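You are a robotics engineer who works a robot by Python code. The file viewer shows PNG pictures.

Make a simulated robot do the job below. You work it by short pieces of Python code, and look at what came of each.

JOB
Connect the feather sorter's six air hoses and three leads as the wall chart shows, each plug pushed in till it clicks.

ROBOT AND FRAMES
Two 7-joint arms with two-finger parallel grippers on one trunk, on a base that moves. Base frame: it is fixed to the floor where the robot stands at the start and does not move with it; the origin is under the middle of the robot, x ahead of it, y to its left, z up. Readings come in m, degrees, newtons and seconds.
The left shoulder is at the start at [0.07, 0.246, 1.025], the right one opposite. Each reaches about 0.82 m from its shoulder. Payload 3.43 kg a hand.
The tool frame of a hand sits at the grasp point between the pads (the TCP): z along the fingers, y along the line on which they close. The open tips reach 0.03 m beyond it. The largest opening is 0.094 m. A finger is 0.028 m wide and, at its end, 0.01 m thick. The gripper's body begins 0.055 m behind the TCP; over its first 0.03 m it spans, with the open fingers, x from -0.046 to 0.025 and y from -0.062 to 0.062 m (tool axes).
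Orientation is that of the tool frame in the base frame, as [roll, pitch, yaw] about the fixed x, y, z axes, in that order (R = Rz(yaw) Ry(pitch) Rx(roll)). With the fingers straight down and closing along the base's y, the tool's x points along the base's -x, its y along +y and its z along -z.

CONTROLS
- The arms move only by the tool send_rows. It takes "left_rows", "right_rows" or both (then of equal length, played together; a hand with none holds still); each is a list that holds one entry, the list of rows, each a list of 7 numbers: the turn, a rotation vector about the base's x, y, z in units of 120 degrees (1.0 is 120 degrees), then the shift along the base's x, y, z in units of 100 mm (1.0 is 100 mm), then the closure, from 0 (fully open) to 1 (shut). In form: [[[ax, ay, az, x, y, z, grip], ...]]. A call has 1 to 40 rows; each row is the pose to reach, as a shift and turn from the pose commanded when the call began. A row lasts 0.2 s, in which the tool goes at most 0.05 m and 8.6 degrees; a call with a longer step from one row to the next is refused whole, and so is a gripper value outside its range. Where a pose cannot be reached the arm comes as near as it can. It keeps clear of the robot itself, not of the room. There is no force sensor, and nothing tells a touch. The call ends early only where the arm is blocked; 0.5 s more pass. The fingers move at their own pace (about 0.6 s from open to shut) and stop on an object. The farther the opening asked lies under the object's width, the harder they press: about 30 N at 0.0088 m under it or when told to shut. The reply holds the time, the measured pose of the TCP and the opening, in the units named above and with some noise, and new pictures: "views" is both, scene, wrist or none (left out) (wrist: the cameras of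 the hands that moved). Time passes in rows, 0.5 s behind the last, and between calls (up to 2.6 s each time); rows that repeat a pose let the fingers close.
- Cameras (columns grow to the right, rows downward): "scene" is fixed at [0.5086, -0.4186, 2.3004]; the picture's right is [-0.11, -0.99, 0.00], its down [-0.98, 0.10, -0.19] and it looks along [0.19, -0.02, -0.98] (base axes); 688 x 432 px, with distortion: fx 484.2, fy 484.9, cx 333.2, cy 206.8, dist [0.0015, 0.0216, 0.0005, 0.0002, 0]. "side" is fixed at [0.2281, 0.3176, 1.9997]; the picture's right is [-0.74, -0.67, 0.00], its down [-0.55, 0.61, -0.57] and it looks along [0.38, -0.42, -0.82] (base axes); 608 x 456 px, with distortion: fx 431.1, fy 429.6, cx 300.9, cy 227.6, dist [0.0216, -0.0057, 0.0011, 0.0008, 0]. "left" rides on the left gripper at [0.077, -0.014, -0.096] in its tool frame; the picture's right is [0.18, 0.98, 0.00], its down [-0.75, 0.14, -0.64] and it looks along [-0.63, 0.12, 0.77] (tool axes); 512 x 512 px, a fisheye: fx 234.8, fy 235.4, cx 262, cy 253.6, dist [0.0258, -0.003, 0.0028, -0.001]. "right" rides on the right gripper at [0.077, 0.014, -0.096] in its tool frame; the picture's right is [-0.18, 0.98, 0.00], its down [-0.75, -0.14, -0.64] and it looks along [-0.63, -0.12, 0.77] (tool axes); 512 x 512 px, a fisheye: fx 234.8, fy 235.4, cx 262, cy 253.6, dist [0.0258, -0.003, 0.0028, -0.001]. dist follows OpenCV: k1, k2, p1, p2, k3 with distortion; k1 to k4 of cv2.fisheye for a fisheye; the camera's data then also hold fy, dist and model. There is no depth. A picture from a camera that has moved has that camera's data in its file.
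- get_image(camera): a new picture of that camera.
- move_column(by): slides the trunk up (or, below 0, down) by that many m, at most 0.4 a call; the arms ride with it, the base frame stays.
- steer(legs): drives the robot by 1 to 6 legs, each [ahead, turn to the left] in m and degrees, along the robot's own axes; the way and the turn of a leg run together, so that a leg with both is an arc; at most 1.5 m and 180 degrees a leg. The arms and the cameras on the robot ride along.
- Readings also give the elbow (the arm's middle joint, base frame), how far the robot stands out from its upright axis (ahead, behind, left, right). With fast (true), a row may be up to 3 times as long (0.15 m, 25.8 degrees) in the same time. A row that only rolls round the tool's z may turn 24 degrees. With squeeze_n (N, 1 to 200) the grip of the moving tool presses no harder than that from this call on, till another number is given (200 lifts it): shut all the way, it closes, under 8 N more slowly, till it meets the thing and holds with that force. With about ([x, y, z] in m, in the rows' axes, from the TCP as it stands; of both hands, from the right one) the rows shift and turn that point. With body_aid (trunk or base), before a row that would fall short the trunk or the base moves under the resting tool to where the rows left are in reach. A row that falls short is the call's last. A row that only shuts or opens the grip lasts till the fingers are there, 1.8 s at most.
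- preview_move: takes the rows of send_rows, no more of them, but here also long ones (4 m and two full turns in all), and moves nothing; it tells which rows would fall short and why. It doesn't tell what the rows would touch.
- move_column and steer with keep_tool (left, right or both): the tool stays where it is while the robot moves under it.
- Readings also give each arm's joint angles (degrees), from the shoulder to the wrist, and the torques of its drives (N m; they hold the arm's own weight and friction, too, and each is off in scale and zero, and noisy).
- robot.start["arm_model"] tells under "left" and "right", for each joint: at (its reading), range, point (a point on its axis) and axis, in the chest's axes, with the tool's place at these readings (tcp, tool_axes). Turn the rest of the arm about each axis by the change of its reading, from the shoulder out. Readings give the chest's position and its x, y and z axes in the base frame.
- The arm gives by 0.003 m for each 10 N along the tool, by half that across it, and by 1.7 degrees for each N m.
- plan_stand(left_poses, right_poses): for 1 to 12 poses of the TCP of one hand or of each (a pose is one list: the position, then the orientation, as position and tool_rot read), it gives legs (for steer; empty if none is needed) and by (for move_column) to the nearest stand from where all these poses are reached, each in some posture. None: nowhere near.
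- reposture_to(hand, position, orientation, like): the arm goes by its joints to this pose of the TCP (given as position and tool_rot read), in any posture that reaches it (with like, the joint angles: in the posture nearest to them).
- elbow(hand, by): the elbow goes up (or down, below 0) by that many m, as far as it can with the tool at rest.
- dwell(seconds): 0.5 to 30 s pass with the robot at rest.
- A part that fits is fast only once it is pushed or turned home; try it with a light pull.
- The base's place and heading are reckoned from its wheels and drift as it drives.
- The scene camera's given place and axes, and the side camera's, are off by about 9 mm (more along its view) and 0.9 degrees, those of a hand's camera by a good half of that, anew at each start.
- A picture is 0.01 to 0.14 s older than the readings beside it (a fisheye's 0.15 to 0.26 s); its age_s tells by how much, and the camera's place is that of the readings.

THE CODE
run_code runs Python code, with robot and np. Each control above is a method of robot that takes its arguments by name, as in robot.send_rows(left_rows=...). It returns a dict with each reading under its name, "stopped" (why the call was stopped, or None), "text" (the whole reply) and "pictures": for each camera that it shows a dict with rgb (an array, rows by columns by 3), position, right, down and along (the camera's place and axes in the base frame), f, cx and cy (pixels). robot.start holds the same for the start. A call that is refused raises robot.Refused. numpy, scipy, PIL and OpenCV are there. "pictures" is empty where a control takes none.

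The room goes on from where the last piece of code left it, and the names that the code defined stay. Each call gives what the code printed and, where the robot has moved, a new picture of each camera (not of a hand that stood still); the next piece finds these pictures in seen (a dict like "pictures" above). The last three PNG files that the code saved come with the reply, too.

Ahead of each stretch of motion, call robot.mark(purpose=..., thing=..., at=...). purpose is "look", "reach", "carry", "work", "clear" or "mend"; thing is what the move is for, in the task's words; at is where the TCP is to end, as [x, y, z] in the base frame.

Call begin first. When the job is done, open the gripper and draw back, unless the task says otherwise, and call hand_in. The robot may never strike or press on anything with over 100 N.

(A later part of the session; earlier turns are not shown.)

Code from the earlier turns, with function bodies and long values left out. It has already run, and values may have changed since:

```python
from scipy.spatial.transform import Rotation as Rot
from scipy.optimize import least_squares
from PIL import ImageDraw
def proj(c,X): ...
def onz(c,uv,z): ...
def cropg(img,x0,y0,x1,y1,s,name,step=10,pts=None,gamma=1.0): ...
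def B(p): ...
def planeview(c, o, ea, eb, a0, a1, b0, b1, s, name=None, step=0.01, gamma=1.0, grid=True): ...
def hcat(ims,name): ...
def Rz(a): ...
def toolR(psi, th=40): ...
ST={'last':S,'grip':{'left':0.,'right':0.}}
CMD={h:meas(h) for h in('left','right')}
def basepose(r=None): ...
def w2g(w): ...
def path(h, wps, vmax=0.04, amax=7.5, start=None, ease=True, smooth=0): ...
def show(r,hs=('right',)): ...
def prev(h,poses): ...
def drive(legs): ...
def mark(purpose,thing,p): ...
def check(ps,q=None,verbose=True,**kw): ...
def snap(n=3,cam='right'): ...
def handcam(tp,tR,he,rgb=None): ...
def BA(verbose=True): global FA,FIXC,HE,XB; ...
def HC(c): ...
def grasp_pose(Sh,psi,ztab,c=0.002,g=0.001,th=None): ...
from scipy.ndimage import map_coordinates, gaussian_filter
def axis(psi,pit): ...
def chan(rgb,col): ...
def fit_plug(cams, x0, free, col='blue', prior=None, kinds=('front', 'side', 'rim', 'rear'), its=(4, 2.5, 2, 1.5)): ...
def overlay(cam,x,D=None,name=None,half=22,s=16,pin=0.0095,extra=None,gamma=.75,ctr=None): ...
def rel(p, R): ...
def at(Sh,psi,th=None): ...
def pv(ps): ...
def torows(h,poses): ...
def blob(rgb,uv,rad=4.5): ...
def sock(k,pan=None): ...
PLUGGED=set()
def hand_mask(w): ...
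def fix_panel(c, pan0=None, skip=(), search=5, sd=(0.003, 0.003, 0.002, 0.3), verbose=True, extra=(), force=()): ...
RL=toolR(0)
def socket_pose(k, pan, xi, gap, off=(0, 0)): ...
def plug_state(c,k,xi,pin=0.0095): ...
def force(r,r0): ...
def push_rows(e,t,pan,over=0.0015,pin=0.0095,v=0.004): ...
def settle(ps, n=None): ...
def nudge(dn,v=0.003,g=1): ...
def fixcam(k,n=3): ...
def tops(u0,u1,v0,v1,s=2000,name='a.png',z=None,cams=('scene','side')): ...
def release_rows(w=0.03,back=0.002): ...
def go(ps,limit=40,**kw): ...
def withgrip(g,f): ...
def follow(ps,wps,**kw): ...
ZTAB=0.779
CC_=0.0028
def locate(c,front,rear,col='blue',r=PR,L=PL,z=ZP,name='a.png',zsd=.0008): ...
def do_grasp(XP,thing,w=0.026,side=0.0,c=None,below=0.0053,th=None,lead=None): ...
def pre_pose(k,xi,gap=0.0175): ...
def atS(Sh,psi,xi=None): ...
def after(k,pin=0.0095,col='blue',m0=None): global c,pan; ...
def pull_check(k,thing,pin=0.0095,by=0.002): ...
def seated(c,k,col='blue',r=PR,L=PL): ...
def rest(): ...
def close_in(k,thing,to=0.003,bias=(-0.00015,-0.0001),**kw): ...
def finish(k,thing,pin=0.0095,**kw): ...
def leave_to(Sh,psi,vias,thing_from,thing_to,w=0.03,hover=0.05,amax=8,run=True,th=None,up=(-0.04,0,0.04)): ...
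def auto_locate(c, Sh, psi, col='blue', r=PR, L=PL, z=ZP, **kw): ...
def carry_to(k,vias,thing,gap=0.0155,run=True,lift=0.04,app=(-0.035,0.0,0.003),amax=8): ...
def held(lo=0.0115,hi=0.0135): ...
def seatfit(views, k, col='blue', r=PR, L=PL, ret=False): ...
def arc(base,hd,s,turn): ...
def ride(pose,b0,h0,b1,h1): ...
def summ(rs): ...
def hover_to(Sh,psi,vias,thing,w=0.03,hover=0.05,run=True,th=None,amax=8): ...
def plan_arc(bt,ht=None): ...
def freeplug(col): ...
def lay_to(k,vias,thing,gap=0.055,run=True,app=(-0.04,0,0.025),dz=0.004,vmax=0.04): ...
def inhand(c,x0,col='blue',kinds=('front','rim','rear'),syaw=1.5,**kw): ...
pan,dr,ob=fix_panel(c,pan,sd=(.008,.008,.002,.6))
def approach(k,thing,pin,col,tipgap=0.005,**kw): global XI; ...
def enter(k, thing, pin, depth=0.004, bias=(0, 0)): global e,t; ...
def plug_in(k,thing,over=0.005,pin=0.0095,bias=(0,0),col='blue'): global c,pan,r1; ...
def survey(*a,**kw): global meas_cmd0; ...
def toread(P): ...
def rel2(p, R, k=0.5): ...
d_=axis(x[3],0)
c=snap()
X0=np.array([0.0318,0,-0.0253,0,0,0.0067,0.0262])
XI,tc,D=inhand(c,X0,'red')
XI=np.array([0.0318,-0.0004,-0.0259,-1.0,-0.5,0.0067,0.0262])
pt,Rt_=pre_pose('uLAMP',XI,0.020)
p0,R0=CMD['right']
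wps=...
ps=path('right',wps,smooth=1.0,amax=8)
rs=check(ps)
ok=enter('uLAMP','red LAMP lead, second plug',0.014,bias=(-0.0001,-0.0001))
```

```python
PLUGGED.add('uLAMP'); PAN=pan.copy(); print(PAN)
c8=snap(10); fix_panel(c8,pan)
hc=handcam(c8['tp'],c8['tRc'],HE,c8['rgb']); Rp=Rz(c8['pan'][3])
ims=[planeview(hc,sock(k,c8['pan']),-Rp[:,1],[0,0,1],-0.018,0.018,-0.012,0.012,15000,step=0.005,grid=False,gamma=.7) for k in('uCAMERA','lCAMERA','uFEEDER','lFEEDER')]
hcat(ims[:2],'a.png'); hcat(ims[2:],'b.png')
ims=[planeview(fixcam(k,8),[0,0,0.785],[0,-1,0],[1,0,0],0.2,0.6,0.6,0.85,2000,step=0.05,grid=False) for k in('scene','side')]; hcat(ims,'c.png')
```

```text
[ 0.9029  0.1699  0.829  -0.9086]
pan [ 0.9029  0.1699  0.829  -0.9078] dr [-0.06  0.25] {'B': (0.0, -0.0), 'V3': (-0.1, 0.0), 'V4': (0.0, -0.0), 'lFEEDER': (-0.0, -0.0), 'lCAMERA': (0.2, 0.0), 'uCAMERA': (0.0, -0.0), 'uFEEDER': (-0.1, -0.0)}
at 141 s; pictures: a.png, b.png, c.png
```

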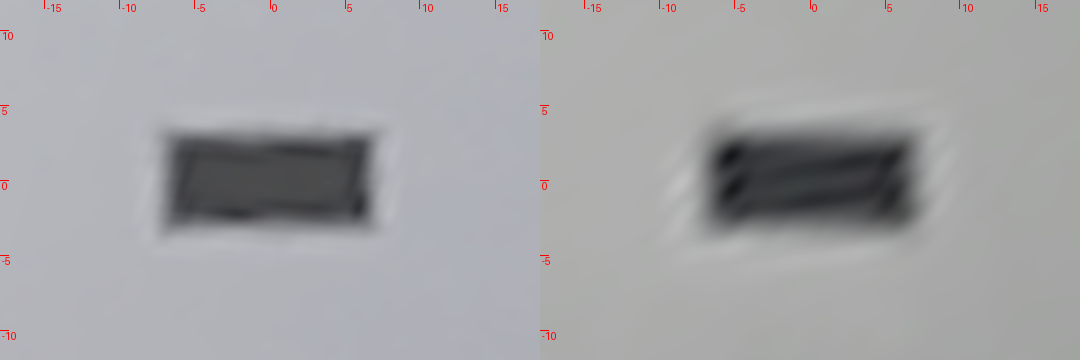

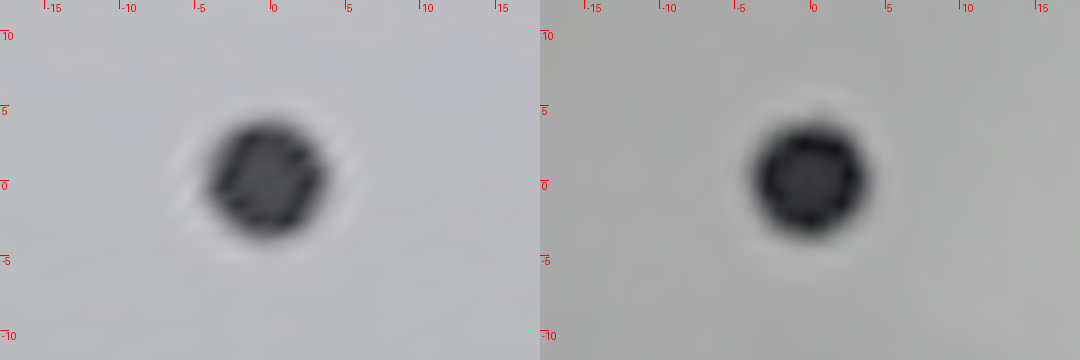

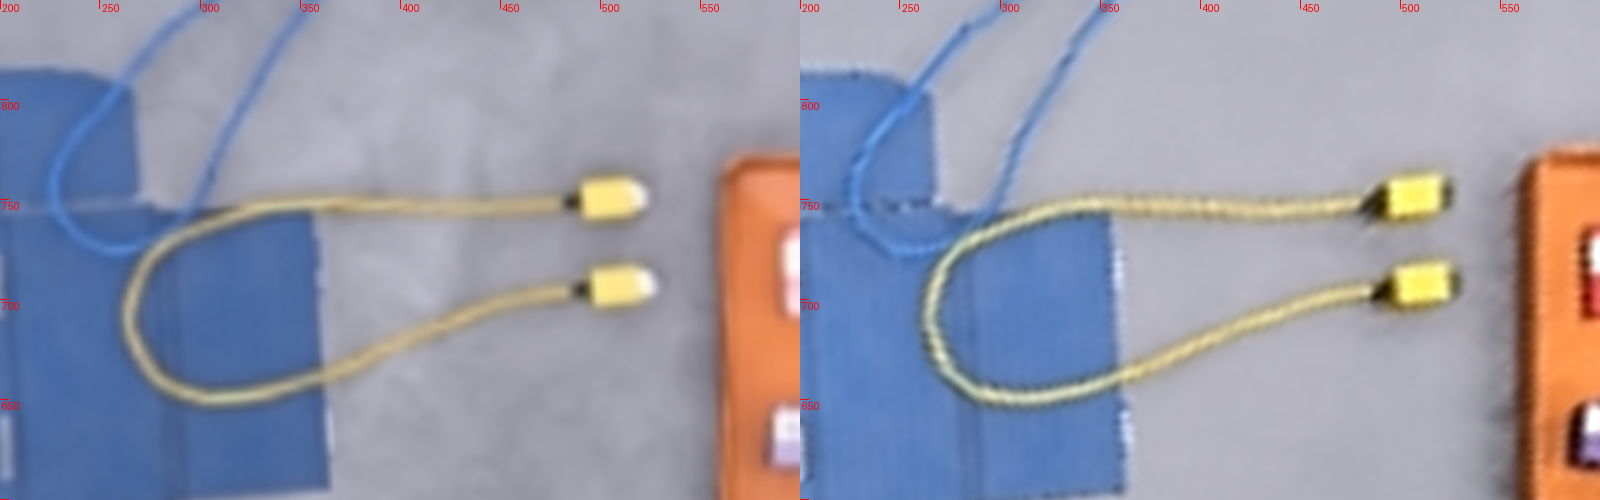

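```python
print(toread([0.751,-0.519]))
YS=np.r_[toread([0.7515,-0.519]),0.784]; YP=-87
XIy=np.array([0.0318,0,-0.0265,0,0,0.0067,0.0262])
G=w2g(0.036); pg,Rg=grasp_pose(YS,YP,ZTAB,c=CC_)
ps=release_rows(); p1,R1=ps[-1][:2]
wps=[(p1+[-0.05,0,0.04],R1,G,0.022),(np.array([0.72,0.12,1.03]),toolR(-30),G),(np.array([0.72,-0.2,0.96]),toolR(-70),G),(pg+[0,0.02,0.05],Rg,G),(pg,Rg,G)]
ps=follow(ps,wps,smooth=1.2,amax=8); rs=check(ps); summ(rs); q1=rs[-1][0]
b0,h0=basepose()
up=[(pg+[0,0.005,0.04],Rg,1),(np.array([0.73,-0.43,1.05]),toolR(-80,45),1),(np.array([0.69,-0.38,1.33]),toolR(-65,55),1),(np.array([0.65,-0.15,1.40]),toolR(-10,62),1),(np.array([0.63,0.16,1.40]),toolR(60,62),1)]
ps2=path('right',up,start=(pg,Rg),smooth=1.2); rs=check(ps2,q1); summ(rs); q2=rs[-1][0]; print(len(ps2))
for dv in(0,0.05,0.09,0.13):
    b1=b0+[0,dv]; st=ride(ps2[-1][:2],b0,h0,b1,h0)
    pt,Rt_=pre_pose('lCAMERA',XIy,0.0)
    ps3=path('right',[(np.array([0.63,0.27,1.27]),toolR(60,52),1),(np.array([0.68,0.45,1.03]),toolR(25,40),1),(pt+[-0.09,0,0.025],Rt_,1),(pt,Rt_,1)],start=st,smooth=1.5)
    print(dv); rs=check(ps3,q2,base=b1,hd=h0); summ(rs)
```

```text
[ 0.7438 -0.5256]
sim ok True end q [104.  95. -95.  72.  92. -48.  27.] el [ 0.64 -0.06  1.01] clear 0.037 ('hand', 'bench')
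    min [  93.  -10. -115.   72.   92.  -82.   14.] max [104.  95. -95. 130. 110. -48.  27.]
sim ok False end q [  -2.  144.   47.    5.  161. -145.   28.] el [ 0.54 -0.01  1.24] clear 0.056 ('hand', 'bench')
    min [ -55.   85. -127.    5.   94. -147.   -1.] max [103. 144.  47.  93. 161. -51.  33.]
32
0
sim ok False end q [-63. 135. 144.   5.  35. -94.  66.] el [0.57 0.18 1.09] clear 0.0 ('hand', 'lamp')
    min [ -63.  135.   14.    5.   35. -150.   31.] max [ -5. 144. 144.   5. 161. -94.  75.]
0.05
sim ok False end q [-63. 132. 144.   5.  34. -96.  64.] el [0.58 0.22 1.08] clear 0.0 ('hand', 'lamp')
    min [ -63.  132.   31.    5.   34. -157.   32.] max [ -5. 144. 144.   5. 161. -96.  75.]
0.09
sim ok False end q [-63. 129. 144.   5.  34. -96.  63.] el [0.59 0.25 1.08] clear -0.017 ('wrist', 'lwall')
    min [ -63.  129.   33.    5.   34. -161.   31.] max [ -3. 144. 144.   5. 161. -96.  74.]
0.13
sim ok False end q [-63. 127. 144.   5.  34. -97.  61.] el [0.59 0.28 1.07] clear -0.05 ('wrist', 'lwall')
    min [ -63.  127.   35.    5.   34. -161.   30.] max [ -3. 144. 144.   5. 161. -97.  74.]
at 141 s; pictures: none, as the robot has not moved
```

```python
def tryup(V,base=None,q=q1,start=None,verbose=True):
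    up=[(pg+[0,0.005,0.04],Rg,1)]+[(np.array(P,float),toolR(a,th),1) for P,a,th in V]
    ps2=path('right',up,start=start or (pg,Rg),smooth=1.2); rs=check(ps2,q,base=base,hd=None if base is None else h0); summ(rs)
    bad=[i for i,x_ in enumerate(rs) if not x_[1]]
    if bad: print('   first bad',bad[0],ps2[bad[0]][0].round(2),rs[bad[0]][0].round())
    return ps2,rs
ps2,rs=tryup([([0.72,-0.40,1.05],-78,48),([0.67,-0.28,1.32],-55,62),([0.65,-0.08,1.40],0,65),([0.63,0.16,1.40],60,62)])
ps2,rs=tryup([([0.72,-0.40,1.05],-78,55),([0.68,-0.33,1.32],-55,75),([0.66,-0.12,1.40],-10,72),([0.63,0.16,1.40],60,62)])
ps2,rs=tryup([([0.72,-0.40,1.05],-78,55),([0.68,-0.36,1.30],-60,85),([0.67,-0.20,1.40],-25,80),([0.63,0.16,1.40],60,62)])
```

```text
sim ok False end q [  -3.  144.   30.    5.  161. -147.   30.] el [ 0.53 -0.01  1.25] clear 0.056 ('hand', 'bench')
    min [ -57.   77. -144.    5.   94. -147.    1.] max [103. 144.  30. 102. 161. -51.  30.]
   first bad 21 [ 0.65 -0.09  1.39] [ -44.  144.   -8.   93.  161. -144.    7.]
sim ok False end q [  -3.  144.   30.    5.  161. -147.   30.] el [ 0.53 -0.01  1.25] clear 0.057 ('hand', 'bench')
    min [ -59.   73. -144.    5.   94. -147.   -0.] max [102. 144.  30. 106. 161. -52.  30.]
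   first bad 20 [ 0.66 -0.09  1.4 ] [ -45.  144.   -7.   96.  161. -139.    2.]
sim ok False end q [ 159.  -18. -115.   83.  112. -116.  -18.] el [0.28 0.09 1.29] clear 0.056 ('hand', 'bench')
    min [  75.  -20. -144.   73.   75. -116.  -31.] max [159.  94. -96. 128. 161. -51.  27.]
   first bad 14 [ 0.68 -0.32  1.33] [  82.   88. -144.  108.  161. -100.   -1.]
at 141 s; pictures: none, as the robot has not moved
```

```python
def coarse(ps,n=36):
    idx=np.unique(np.linspace(0,len(ps)-1,min(n,len(ps))).round().astype(int)); return [ps[i] for i in idx]
for V in ([([0.72,-0.40,1.05],-78,48),([0.67,-0.28,1.32],-55,62),([0.65,-0.08,1.40],0,65),([0.63,0.16,1.40],60,62)],
          [([0.72,-0.40,1.05],-78,48),([0.67,-0.22,1.30],-55,55),([0.65,0.02,1.40],-10,62),([0.63,0.18,1.40],60,62)]):
    up=[(pg+[0,0.005,0.04],Rg,1)]+[(np.array(P,float),toolR(a,th),1) for P,a,th in V]
    ps2=path('right',up,start=(pg,Rg),smooth=1.2)
    r=robot.preview_move(right_rows=[torows('right',coarse(ps,16)+coarse(ps2,22))]); print(r['text']); print({k:v for k,v in r.items() if k not in('text','pictures')})
```

```text
right hand would fall short: row 33, 34, 35, 36, 37, 38 (row 33: joint 2, 5 at its end (1 is at the shoulder); short by 0.053 m and 14.0 degrees; another posture of the arm reaches the last pose; with body_aid the robot looks for a place from which the rows are in reach)
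{'stopped': None, 'right hand would fall short': 'row 33, 34, 35, 36, 37, 38 (row 33: joint 2, 5 at its end (1 is at the shoulder); short by 0.053 m and 14.0 degrees; another posture of the arm reaches the last pose; with body_aid the robot looks for a place from which the rows are in reach)'}
right hand would fall short: row 31, 32, 33, 34, 35, 36, 37, 38 (row 31: joint 2, 5 at its end (1 is at the shoulder); short by 0.005 m and 1.0 degrees; another posture of the arm reaches the last pose; with body_aid the robot looks for a place from which the rows are in reach)
{'stopped': None, 'right hand would fall short': 'row 31, 32, 33, 34, 35, 36, 37, 38 (row 31: joint 2, 5 at its end (1 is at the shoulder); short by 0.005 m and 1.0 degrees; another posture of the arm reaches the last pose; with body_aid the robot looks for a place from which the rows are in reach)'}
at 141 s; pictures: scene, side
```

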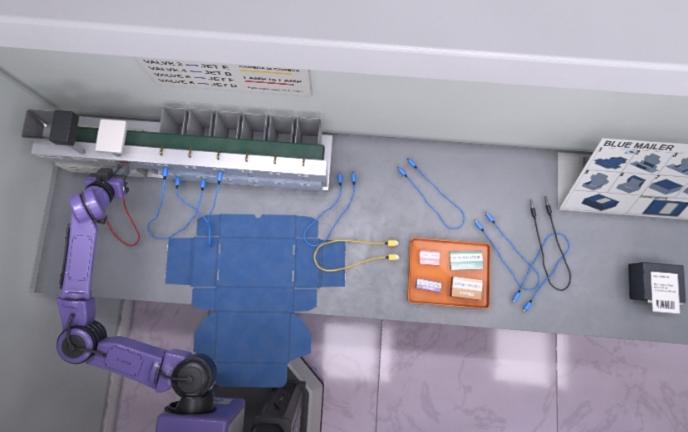

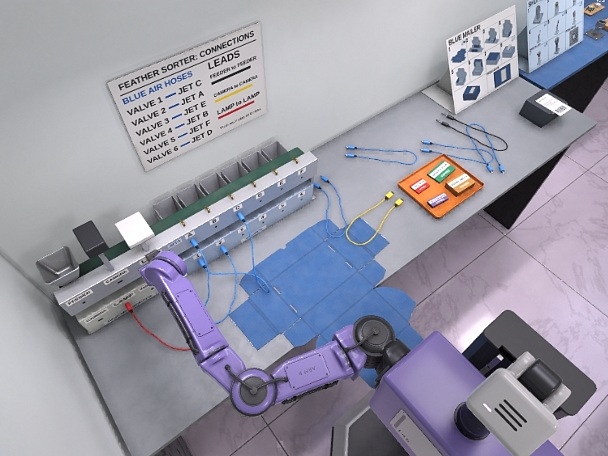

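```python
G=w2g(0.036)
ps=release_rows(); p1,R1=ps[-1][:2]
ps=follow(ps,[(p1+[-0.05,0,0.04],R1,G,0.022),(np.array([0.745,0.20,1.03]),toolR(-45),G)],smooth=1.0,amax=8); rs=check(ps); summ(rs); qa=rs[-1][0]; psA=ps
b0,h0=basepose()
for back in(0.58,0.65):
    b1,h1=arc(b0,h0,-back,0); st=ride(ps[-1][:2],b0,h0,b1,h1); print('base',b1,st[0])
    psB=path('right',[(pg+[0,0,0.05],Rg,G),(pg,Rg,G)],start=st); rs=check(psB,qa,base=b1,hd=h1); summ(rs); qb=rs[-1][0]
    up=[(pg+[0,0.005,0.04],Rg,1),(np.array([0.72,-0.43,1.05]),toolR(-60,45),1),(np.array([0.66,-0.42,1.30]),toolR(0,55),1),(np.array([0.61,b1[1]+0.27,1.41]),toolR(60,62),1)]
    psC=path('right',up,start=(pg,Rg),smooth=1.2); rs=check(psC,qb,base=b1,hd=h1); summ(rs); qc=rs[-1][0]
    for bv in(0.0,0.05):
        b2,h2=arc(b1,h1,bv-b1[1],0); st=ride(psC[-1][:2],b1,h1,b2,h2); print(' base',b2,st[0])
        pt,Rt_=pre_pose('lCAMERA',XIy,0.0)
        ps3=path('right',[(np.array([0.60,0.26,1.29]),toolR(55,52),1),(np.array([0.67,0.45,1.05]),toolR(30,40),1),(pt+[-0.09,0,0.025],Rt_,1),(pt,Rt_,1)],start=st,smooth=1.5)
        rs=check(ps3,qc,base=b2,hd=h2); summ(rs)
```

```text
sim ok True end q [  94.   -6. -111.  100.   85.  -94.   65.] el [0.35 0.29 1.05] clear 0.039 ('hand', 'lamp')
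    min [  94.   -6. -111.   85.   85.  -94.   16.] max [  96.    8. -102.  100.  110.  -72.   65.]
base [ 0.1009 -0.6485] [ 0.7429 -0.38    1.03  ]
sim ok True end q [ 79.   6. -86. 101.  90. -91. 102.] el [ 0.41 -0.3   0.97] clear 0.037 ('hand', 'bench')
    min [  79.   -6. -110.  101.   85.  -95.   68.] max [ 93.   6. -86. 103.  90. -91. 102.]
sim ok True end q [ 151.  -18. -120.   82.  121. -120.  -11.] el [ 0.28 -0.46  1.28] clear 0.056 ('hand', 'bench')
    min [  81.  -20. -136.   82.   78. -120.  -11.] max [151.   6. -88. 108. 121. -89. 102.]
 base [ 0.1032 -0.    ] [0.6123 0.27   1.41  ]
sim ok True end q [  73.   18. -112.   53.  124.  -77.   50.] el [0.47 0.33 0.95] clear 0.027 ('hand', 'sorter')
    min [  72.  -20. -134.   53.  121. -130.  -14.] max [ 149.   18. -112.  115.  136.  -77.   50.]
 base [0.1034 0.05  ] [0.6125 0.32   1.41  ]
sim ok True end q [  71.   13. -108.   68.  127.  -76.   38.] el [0.44 0.38 0.94] clear 0.027 ('hand', 'sorter')
    min [  70.  -20. -135.   68.  120. -132.  -21.] max [ 150.   13. -108.  121.  135.  -76.   38.]
base [ 0.1006 -0.7185] [ 0.7426 -0.45    1.03  ]
sim ok True end q [ 82.   5. -86.  90.  89. -99. 115.] el [ 0.4  -0.37  0.98] clear 0.037 ('hand', 'bench')
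    min [  82.   -6. -110.   90.   85. -102.   69.] max [ 93.   5. -86. 100.  89. -94. 115.]
sim ok True end q [ 151.  -18. -120.   81.  122. -120.  -11.] el [ 0.28 -0.53  1.28] clear 0.056 ('hand', 'bench')
    min [  83.  -20. -134.   81.   77. -120.  -11.] max [151.   5. -88.  98. 122. -91. 115.]
 base [ 0.1032 -0.    ] [0.6126 0.27   1.41  ]
sim ok True end q [  73.   18. -112.   53.  124.  -77.   50.] el [0.47 0.33 0.95] clear 0.027 ('hand', 'sorter')
    min [  72.  -20. -134.   53.  121. -130.  -14.] max [ 149.   18. -112.  115.  136.  -77.   50.]
 base [0.1034 0.05  ] [0.6128 0.32   1.41  ]
sim ok True end q [  71.   13. -108.   68.  127.  -76.   38.] el [0.44 0.38 0.94] clear 0.027 ('hand', 'sorter')
    min [  70.  -20. -135.   68.  121. -132.  -21.] max [ 150.   13. -108.  121.  135.  -76.   38.]
at 141 s; pictures: none, as the robot has not moved
```

```python
if prev('right',psA):
    mark('clear','red LAMP lead',psA[-1][0]); go(psA,quiet=True)
    mark('reach','yellow CAMERA lead, first plug',pg); drive([[-0.58,0]])
    cc=hover_to(YS,YP,[],'yellow CAMERA lead, first plug',w=0.036,hover=0.05)
```

```text
preview 13 every row is in reach
t 148.0 stopped None base [ 0.1056 -0.6392] 90.09 cz 1.0224 out [0.428, 0.272, 0.314, 0.684]
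right p [ 0.747  -0.3691  1.0285] err [0. 0. 0.] [0. 0. 0.] w 0.0357 q [93.7, -6.0, -111.5, 100.3, 86.1, -93.8, 64.2] el [ 0.35 -0.28  1.05] tq [13.76, 0.08, -9.17, -1.03, -0.4, 0.31, -0.08]
sim ok True end q [ 79.   6. -86. 103.  90. -90. 100.] el [ 0.41 -0.29  0.97] clear 0.037 ('hand', 'bench')
preview 9 every row is in reach
t 150.9 stopped None base [ 0.1055 -0.6391] 89.99 cz 1.0238 out [0.418, 0.272, 0.315, 0.685]
right p [ 0.7419 -0.4936  0.8611] err [-0.7 -0.8 -0.9] [-0.    0.08  0.03] w 0.0357 q [82.5, 6.3, -91.4, 103.7, 87.9, -94.3, 98.2] el [ 0.41 -0.29  0.98] tq [11.5, 1.67, -8.87, 0.82, -0.52, -0.01, -0.02]
at 151 s; pictures: scene, right, left, side, b.png
```

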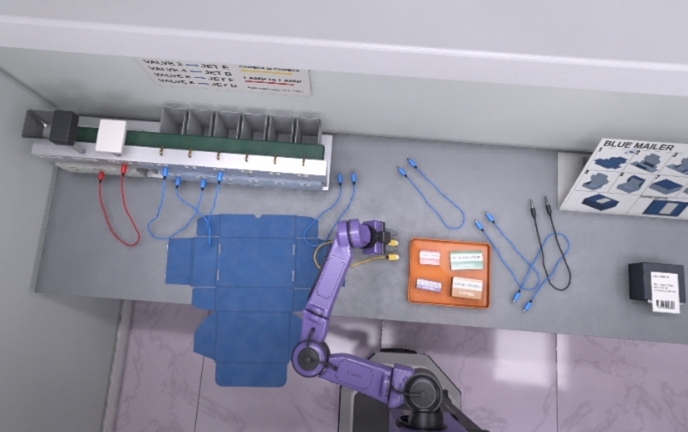

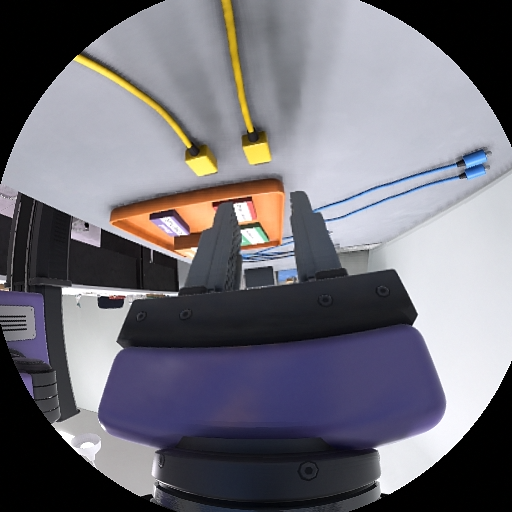

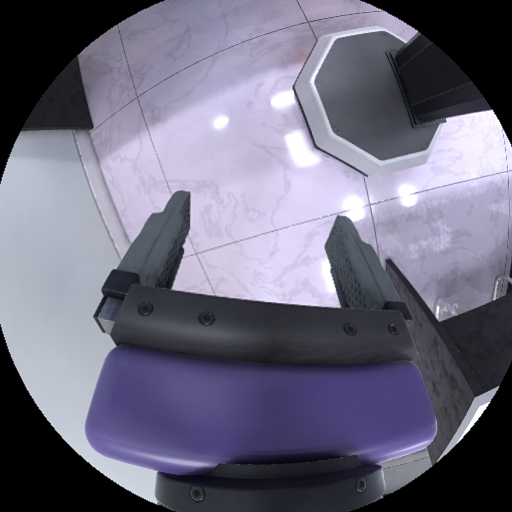

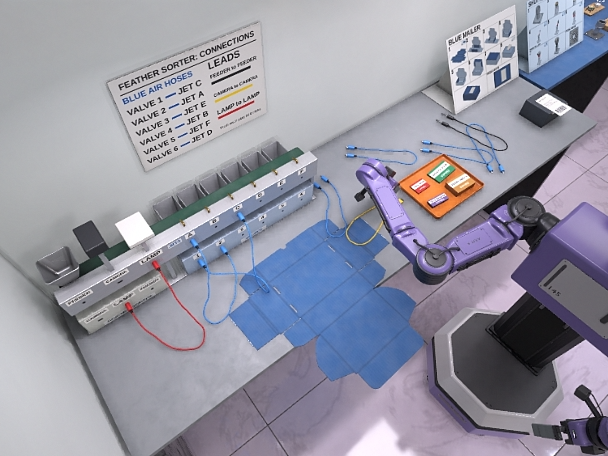

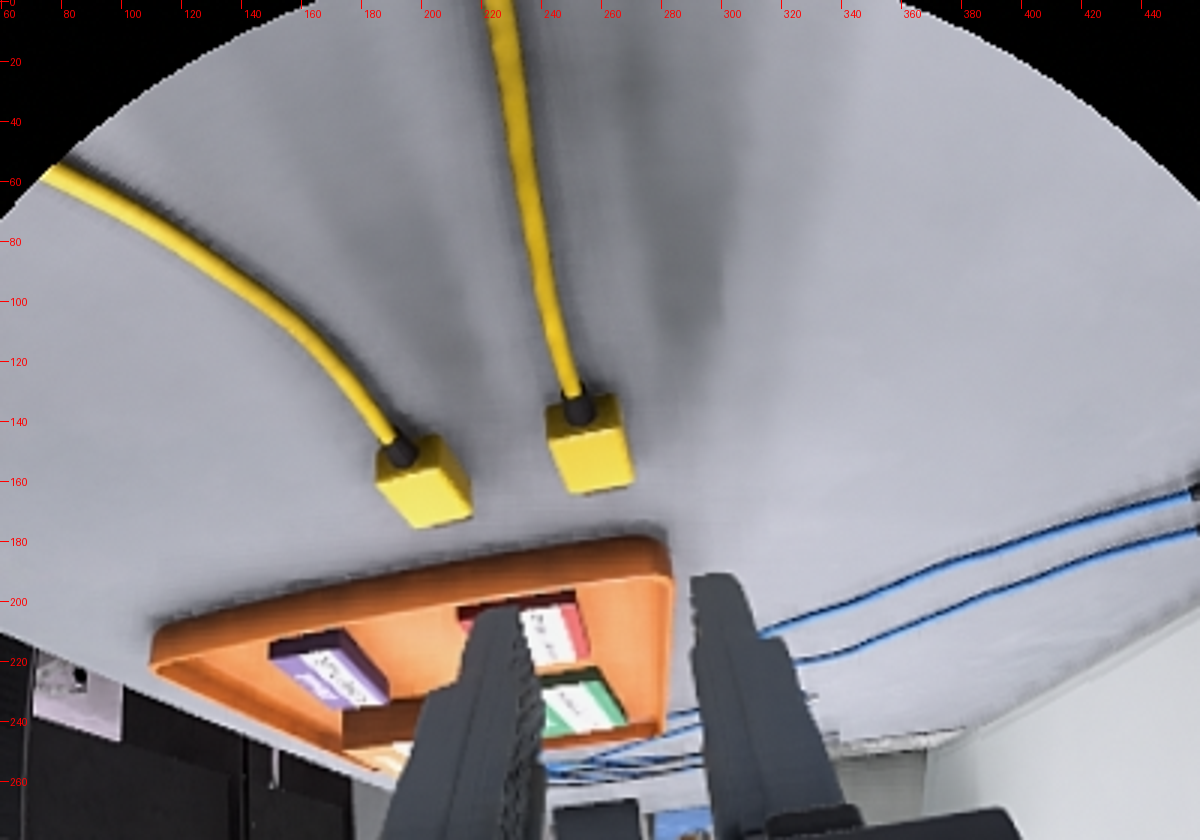

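```python
cy=snap(10)
cropg(cy['rgb'],175,120,285,185,13,'a.png',5)
ims=[]
for k in('scene','side'):
    f_=fixcam(k,10); q=proj(f_,[0.73,-0.512,0.785])[0]; x0,y0=int(q[0])-20,int(q[1])-20
    ims.append(cropg(f_['rgb'],x0,y0,x0+40,y0+40,16,None,5))
hcat(ims,'b.png')
```

```text
at 151 s; pictures: a.png, b.png
```

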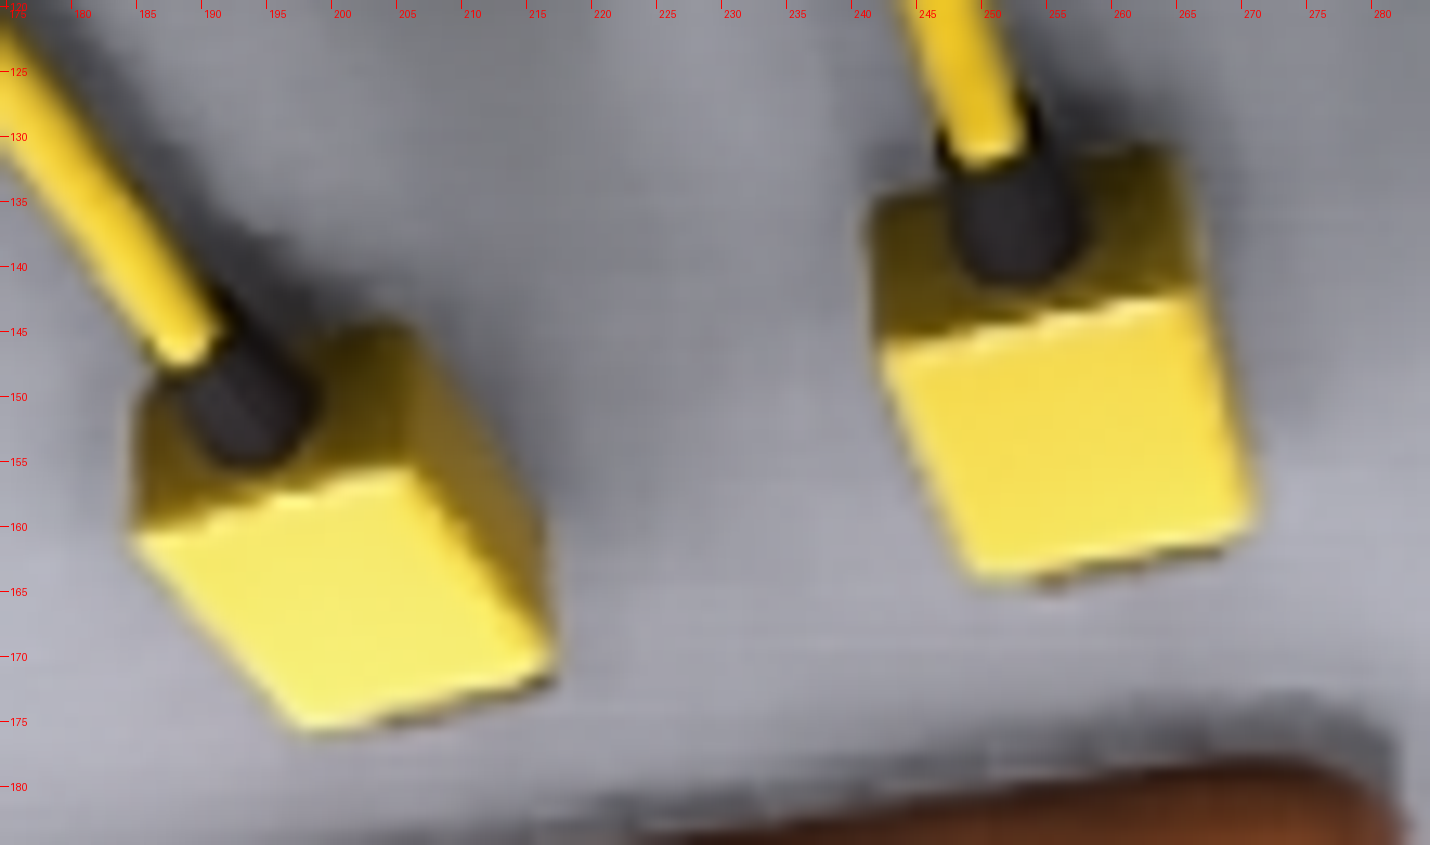

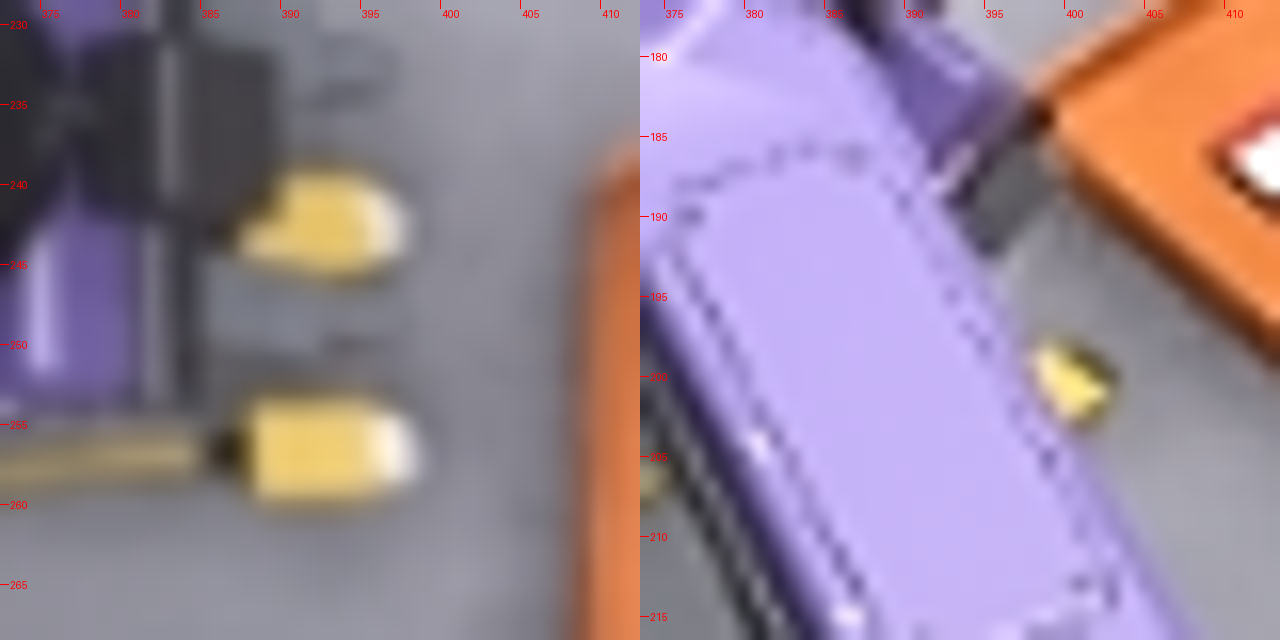

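```python
def boxR(x): return Rz(x[3])@Rot.from_euler('y',-x[4],degrees=True).as_matrix()@Rot.from_euler('x',x[7],degrees=True).as_matrix()
# x=[Sx,Sy,Sz,psi,pitch,W,L,roll,H]
def box_P(x,U): return x[:3]+(np.array(U,float)*[x[6],x[5]/2,x[8]/2])@boxR(x).T
def box_samples(cam,x,kinds):
    lc=(cam['position']-x[:3])@boxR(x); S=[]
    def edge(kind,a,b,inn,ch,ts):
        if kind in kinds:
            a,b=np.array(a,float),np.array(b,float)
            for t_ in ts: S.append((kind,a+(b-a)*t_,b-a,np.array(inn,float),ch))
    T=np.linspace(.12,.88,7)
    edge('front',(0,-1,1),(0,1,1),(-.5,0,1),'c',T)
    edge('rim',(-1,-1,1),(-1,1,1),(-.5,0,1),'l',T)
    for sg in(-1,1):
        vis=sg*lc[1]>x[5]/2+0.012; marg=sg*lc[1]>x[5]/2-0.002
        nm='side'+'RL'[sg>0]
        if vis:
            edge(nm,(-1,sg,1),(0,sg,1),(-.5,0,1),'l',T); edge(nm,(0,sg,-1),(0,sg,1),(-.5,sg,0),'c',[.3,.5,.7]); edge(nm,(-1,sg,-1),(0,sg,-1),(-.5,sg,0),'c',T[::2])
        else:
            edge(nm,(-1,sg,1),(0,sg,1),(-.5,0,1),'c',T); edge('vert'+'RL'[sg>0],(-1,sg,-1),(-1,sg,1),(-1,0,0),'c',[.3,.5,.7])
    edge('bottom',(-1,-1,-1),(-1,1,-1),(-1,0,0),'c',[.1,.17,.83,.9])
    return S
def box_find(cam,x,S,rng_):
    f=cam['rgb'].astype(float); lum=f.mean(2); ch=(f[...,0]+f[...,1])/2-f[...,2]
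    P=box_P(x,[s[1] for s in S]); q=proj(cam,P); tq=proj(cam,box_P(x,[s[1]+s[2]*.01 for s in S]))-q; tq/=np.linalg.norm(tq,axis=1)[:,None]
    n=np.stack([tq[:,1],-tq[:,0]],1); n*=np.sign(((q-proj(cam,box_P(x,[s[3] for s in S])))*n).sum(1))[:,None]
    ts=np.arange(-rng_-.5,rng_+.51,0.1); out=[]
    for s,q_,n_,t_ in zip(S,q,n,tq):
        im=lum if s[4]=='l' else ch; o=np.maximum(q_.astype(int)-10,0); sub=im[o[1]:o[1]+21,o[0]:o[0]+21]
        pr=np.mean([map_coordinates(sub,(q_-o+k*t_+ts[:,None]*n_)[:,::-1].T,order=3,mode='nearest') for k in(-.6,0,.6)],0)
        g=pr[:-10]-pr[10:]; tt=ts[5:-5]; i=np.argmax(g); w=np.clip(g-0.5*g[i],0,None)*(np.abs(tt-tt[i])<1.5)
        out.append((q_+n_*((w@tt)/max(w.sum(),1e-9)),n_,float(g[i]>6 and 1<i<len(g)-2)))
    return [np.array([o[j] for o in out]) for j in range(3)]
BK=('front','rim','sideL','sideR','vertL','vertR','bottom')
def fit_box(cams,x0,free,prior=None,kinds=BK,its=(4,3,2,1.5),keep=None):
    x=np.array(x0,float); sc=np.array([1e-3]*3+[1,1,1e-3,1e-3,1,1e-3]); free=list(free)
    for rg in its:
        D=[]
        for cam in cams:
            S=box_samples(cam,x,kinds)
            if keep: S=[s for s in S if keep(s)]
            D.append((cam,S,*box_find(cam,x,S,rg)))
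        def res(p):
            y=x.copy(); y[free]=p*sc[free]; rr=[]
            for cam,S,q,n,w in D: rr+=list(((proj(cam,box_P(y,[s[1] for s in S]))-q)*n).sum(1)*w/0.25)
            return np.array(rr+(list(prior(y)) if prior else []))
        s=least_squares(res,x[free]/sc[free],loss='soft_l1'); x[free]=s.x*sc[free]
    n_=sum(len(d_[1]) for d_ in D); return x,np.sqrt(np.mean(res(s.x)[:n_]**2))*.25,D
def box_overlay(cam,x,D=None,half=28,s=12,pin=0.009,extra=None,gamma=.8):
    ce=proj(cam,box_P(x,[(-.5,0,0)]))[0]; x0,y0=max(0,int(ce[0]-half)),max(0,int(ce[1]-half))
    im=cropg(cam['rgb'],x0,y0,x0+2*half,y0+2*half,s,None,5,gamma=gamma); dr=ImageDraw.Draw(im); T=lambda q:[((u-x0+.5)*s,(v-y0+.5)*s) for u,v in q]
    ring=[(-1,-1),(1,-1),(1,1),(-1,1),(-1,-1)]
    for a in(0,-1): dr.line(T(proj(cam,box_P(x,[(a,i,j) for i,j in ring]))),fill='cyan')
    for i,j in ring[:4]: dr.line(T(proj(cam,box_P(x,[(0,i,j),(-1,i,j)]))),fill='cyan')
    dr.line(T(proj(cam,x[:3]+np.array([(pin,i*.006,j*.00225) for i,j in ring])@boxR(x).T)),fill='magenta')
    if D is not None:
        for (X,Y),w in zip(T(D[2]),D[4]):
            if w: dr.ellipse([X-2,Y-2,X+2,Y+2],fill='red')
    if extra is not None:
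        for X,Y in T(extra): dr.line([X-6,Y,X+6,Y],fill='lime'); dr.line([X,Y-6,X,Y+6],fill='lime')
    return im
hc=HC(cy); ims=[]; XB=[]
for fr_,rr_ in(((260,162.5),(254,144)),((207.5,173.5),(195.5,158))):
    Q=onz(hc,[rr_,fr_],ZTAB+0.011); d=Q[1]-Q[0]; psi=np.degrees(np.arctan2(d[1],d[0]))
    x0=np.r_[Q[1][:2],ZTAB+0.0055,psi,0,0.018,np.linalg.norm(d),0,0.011]
    xb,rms,D=fit_box([hc],x0,[0,1,2,3,5,6,8],prior=lambda y:[(y[2]-y[8]/2-ZTAB)/1e-4]); print(xb.round(4),round(rms,2)); XB.append(xb); ims.append(box_overlay(hc,xb,D[0]))
hcat(ims,'a.png')
```

```text
[  0.7445  -0.5256   0.7842 -85.98     0.       0.0178   0.0254   0.       0.0103] 0.13
[  0.7002  -0.529    0.7842 -85.8988   0.       0.0171   0.0254   0.       0.0104] 0.2
at 151 s; pictures: a.png
```

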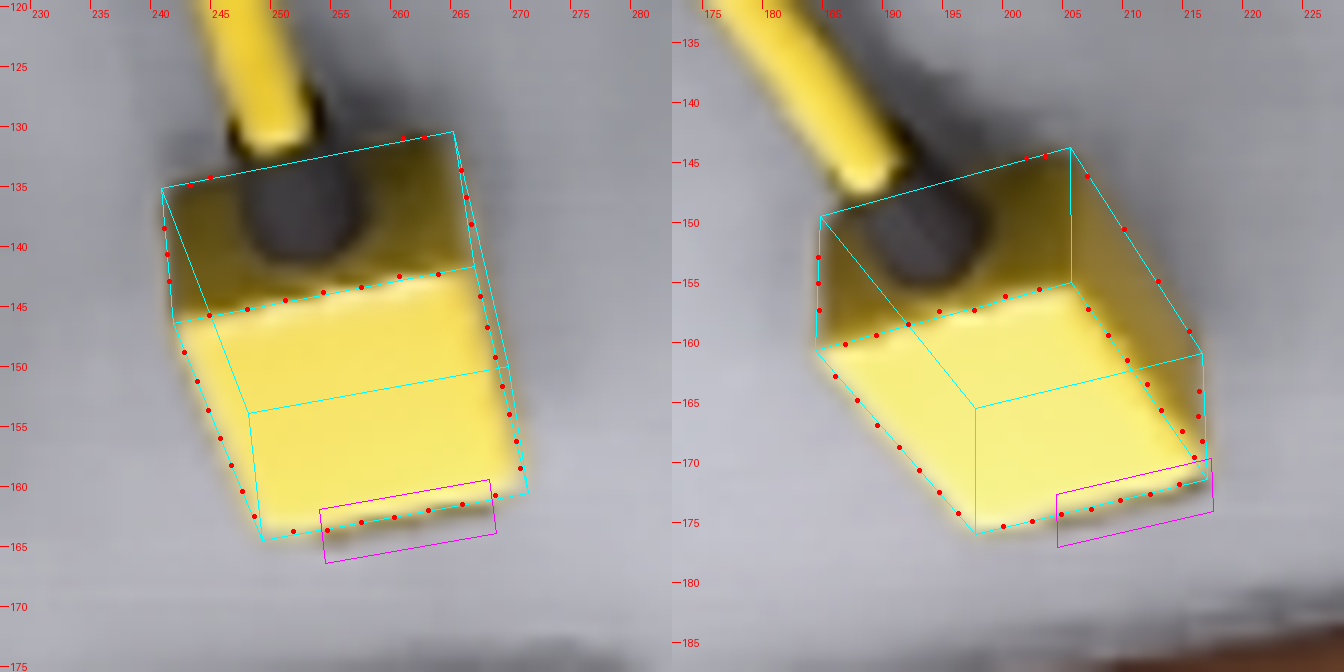

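```python
XP=XB[0].copy(); XP[5]=0.0175
X0b,c=do_grasp(XP,'yellow CAMERA lead, first plug',w=0.031,below=0.0041)
X0y=np.r_[X0b[:5],0.0175,0.0254,0,0.0103]
def inhand_box(c,x0,kinds=('front','rim','bottom','vertL','vertR'),sax=.0004,verbose=True):
    tc=handcam(np.zeros(3),RL,HE,c['rgb'])
    keep=lambda s: not(s[0]=='front' and s[1][1]>0.45)
    x,rms,D=fit_box([tc],x0,[0,1,2,3,4,7],prior=lambda y:[(y[0]-x0[0])/sax,y[3]/.7,y[7]/.5,y[1]/.0005],kinds=kinds,its=(3,2,1.5),keep=keep)
    if verbose: print('in hand',(x[:3]*1e3).round(2),'yaw',x[3].round(2),'pitch',x[4].round(2),'roll',x[7].round(2),'rms',round(rms,2))
    return x,tc,D
XI,tc,D=inhand_box(c,X0y)
hcat([cropg(c['rgb'],160,100,360,300,3.5,None,20),box_overlay(tc,XI,D[0],pin=.008)],'a.png')
```

```text
sim ok True end q [ 79.   5. -86. 103.  91. -90.  99.] el [ 0.41 -0.29  0.97] clear 0.038 ('hand', 'bench')
t 152.7 stopped None base [ 0.1055 -0.639 ] 89.99 cz 1.0216 out [0.417, 0.272, 0.313, 0.685]
right p [ 0.7424 -0.4927  0.814 ] err [-0.5 -0.7  1.1] [-0.01  0.08  0.3 ] w 0.017 q [79.4, 5.7, -86.0, 103.0, 89.5, -89.4, 98.4] el [ 0.41 -0.29  0.97] tq [11.52, 2.55, -8.95, 1.83, -0.53, 0.03, -0.02]
expected in hand [ 32.9  -0.4 -29.8]
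in hand [ 30.86   0.04 -27.24] yaw 0.1 pitch 0.23 roll -0.35 rms 0.29
at 153 s; pictures: scene, right, side, a.png
```

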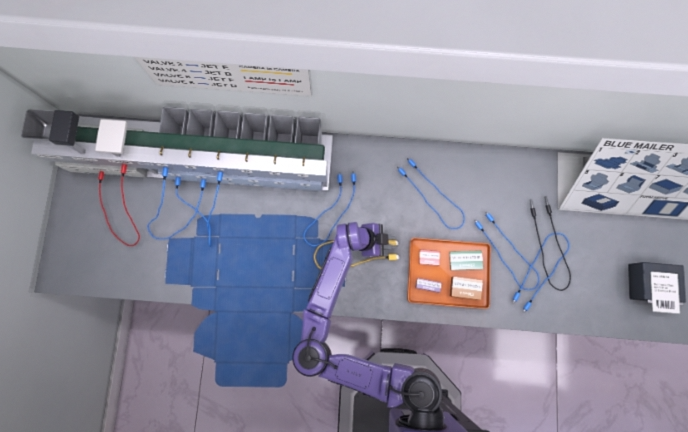

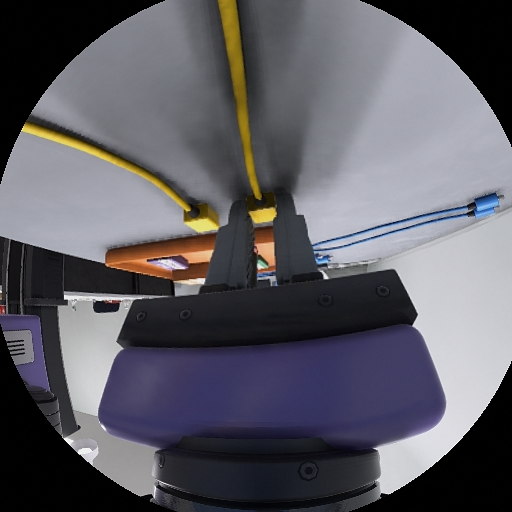

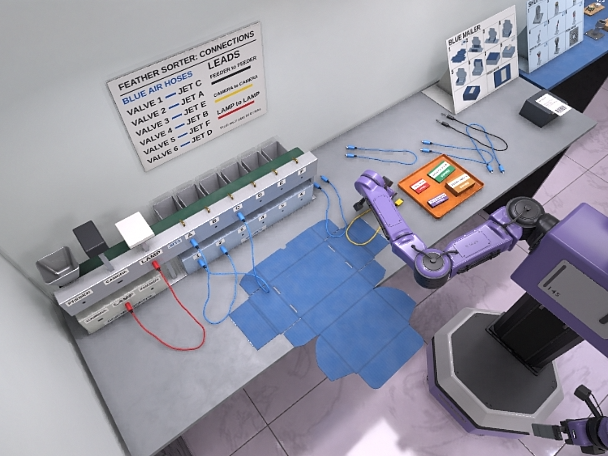

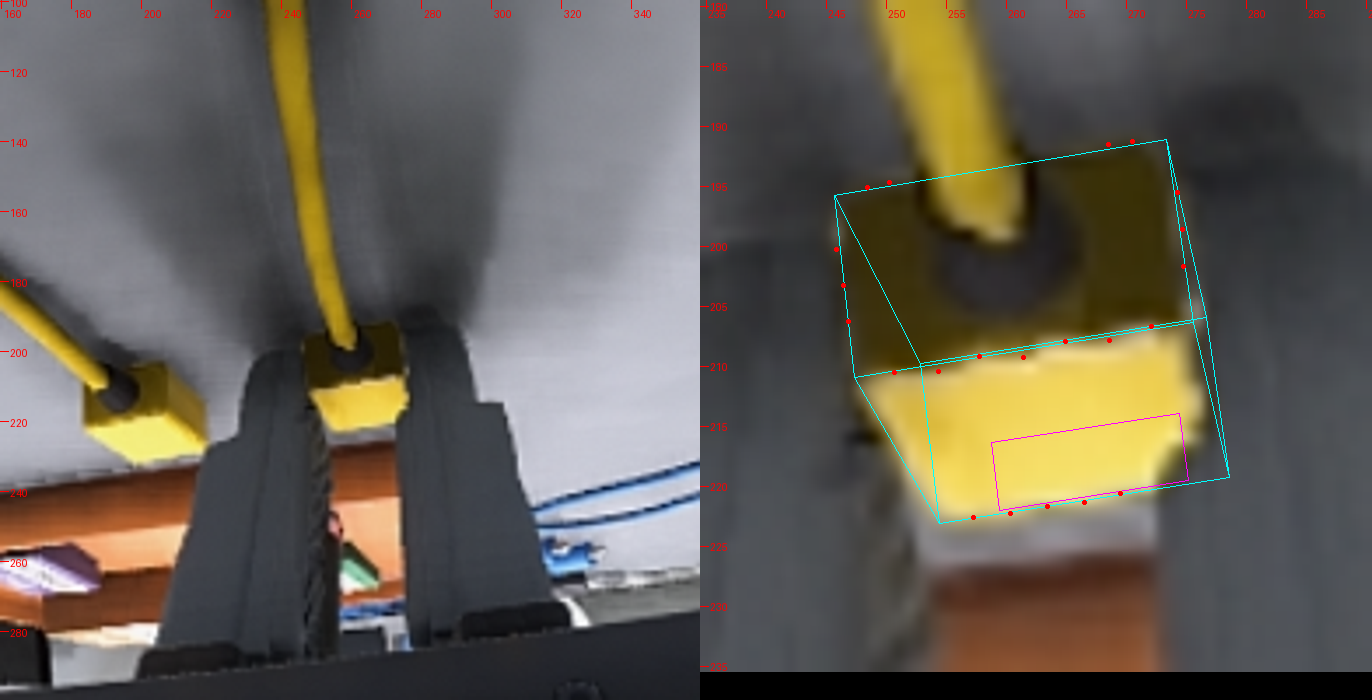

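```python
c2=snap(10)
xb,rms,D=fit_box([HC(cy),HC(c2)],XB[1],[0,1,2,3,5,6,8],its=(6,4,3,2,1.5)); print(xb.round(4),round(rms,2),'table',xb[2]-xb[8]/2)
a=[box_overlay(cm,xb,d_) for cm,d_ in zip([HC(cy),HC(c2)],D)]; hcat(a,'a.png')
x1=XB[0].copy(); x1[2]=xb[2]
xa,rms,D=fit_box([HC(cy),HC(c2)],x1,[0,1,2,3,5,6,8],kinds=('front','rim','bottom','vertL','vertR'),its=(6,4,3,2,1.5),keep=lambda s: not(s[0]=='front' and s[1][1]>0.45)); print(xa.round(4),round(rms,2),'table',xa[2]-xa[8]/2)
print('in hand',(RL@((xa[:3]-c2['tp'])@c2['tR'])*1e3).round(2), c2['tp'],c['tp'],c2['w'])
```

```text
[  0.7016  -0.5248   0.787  -85.9436   0.       0.0167   0.0248   0.       0.0103] 0.26 table 0.7818615164711837
[  0.745   -0.5199   0.7879 -85.2957   0.       0.0173   0.0246   0.       0.0103] 0.2 table 0.7827117563007389
in hand [ 27.32   0.48 -26.14] [ 0.7424 -0.4927  0.814 ] [ 0.7424 -0.4927  0.814 ] 0.017
at 153 s; pictures: a.png
```

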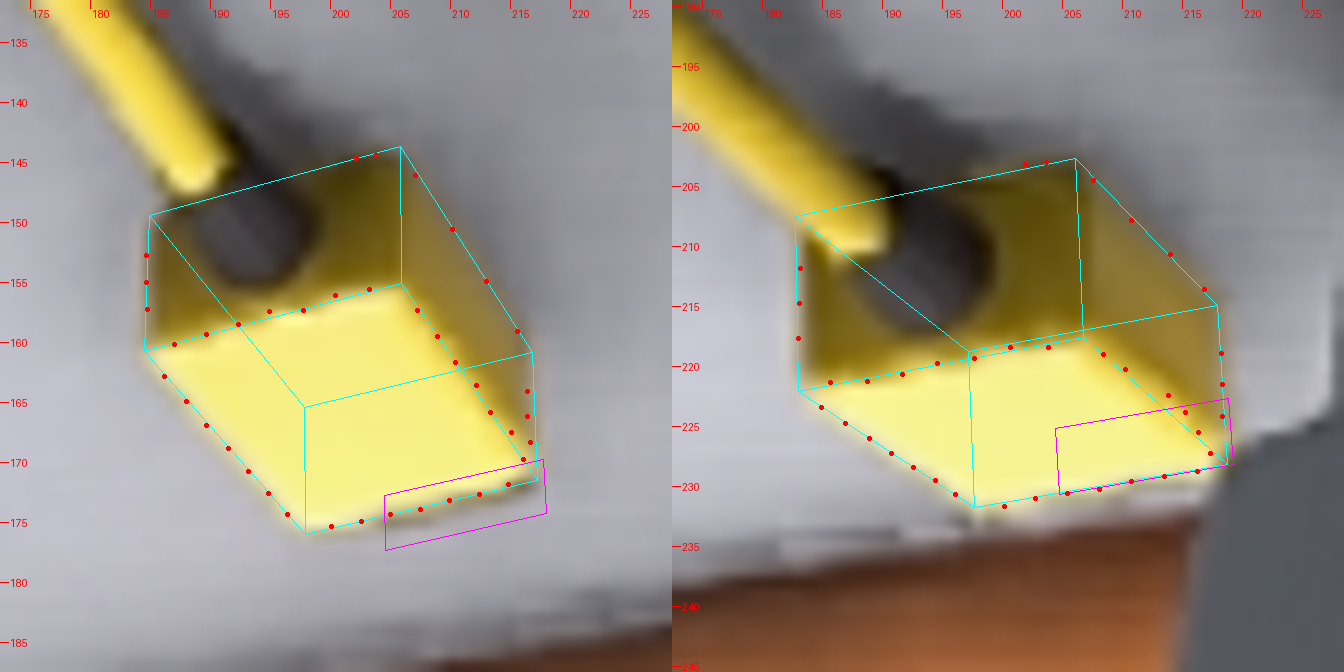

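```python
tc=handcam(np.zeros(3),np.eye(3),HE,c2['rgb'])
P=[[sx*.014,sy*(0.0085+y),.03] for sx in(1,-1) for sy in(-1,1) for y in(0,.005,.01)]
q=proj(tc,P); print(q.round(1))
cropg(c2['rgb'],222,180,302,240,16,'a.png',5,pts=q,gamma=.55)
R_=[robot.get_image(camera='right') for i in range(8)]
print(R_[0].keys())
try:
    M=np.array([np.r_[B(r['right_position']),r['right_tool_rot']] for r in R_]); print(M.mean(0).round(4),M.std(0).round(4))
except Exception as e: print(e)
```

```text
[[247.2 198.3]
 [239.6 199.6]
 [232.1 200.9]
 [273.6 194. ]
 [281.4 192.9]
 [289.2 191.7]
 [255.7 233.6]
 [248.7 234.6]
 [241.8 235.6]
 [279.6 230.1]
 [286.7 229.1]
 [293.8 228.1]]
dict_keys(['stopped', 'text', 'taken', 'pictures'])
'right_position'
at 153 s; pictures: a.png
```

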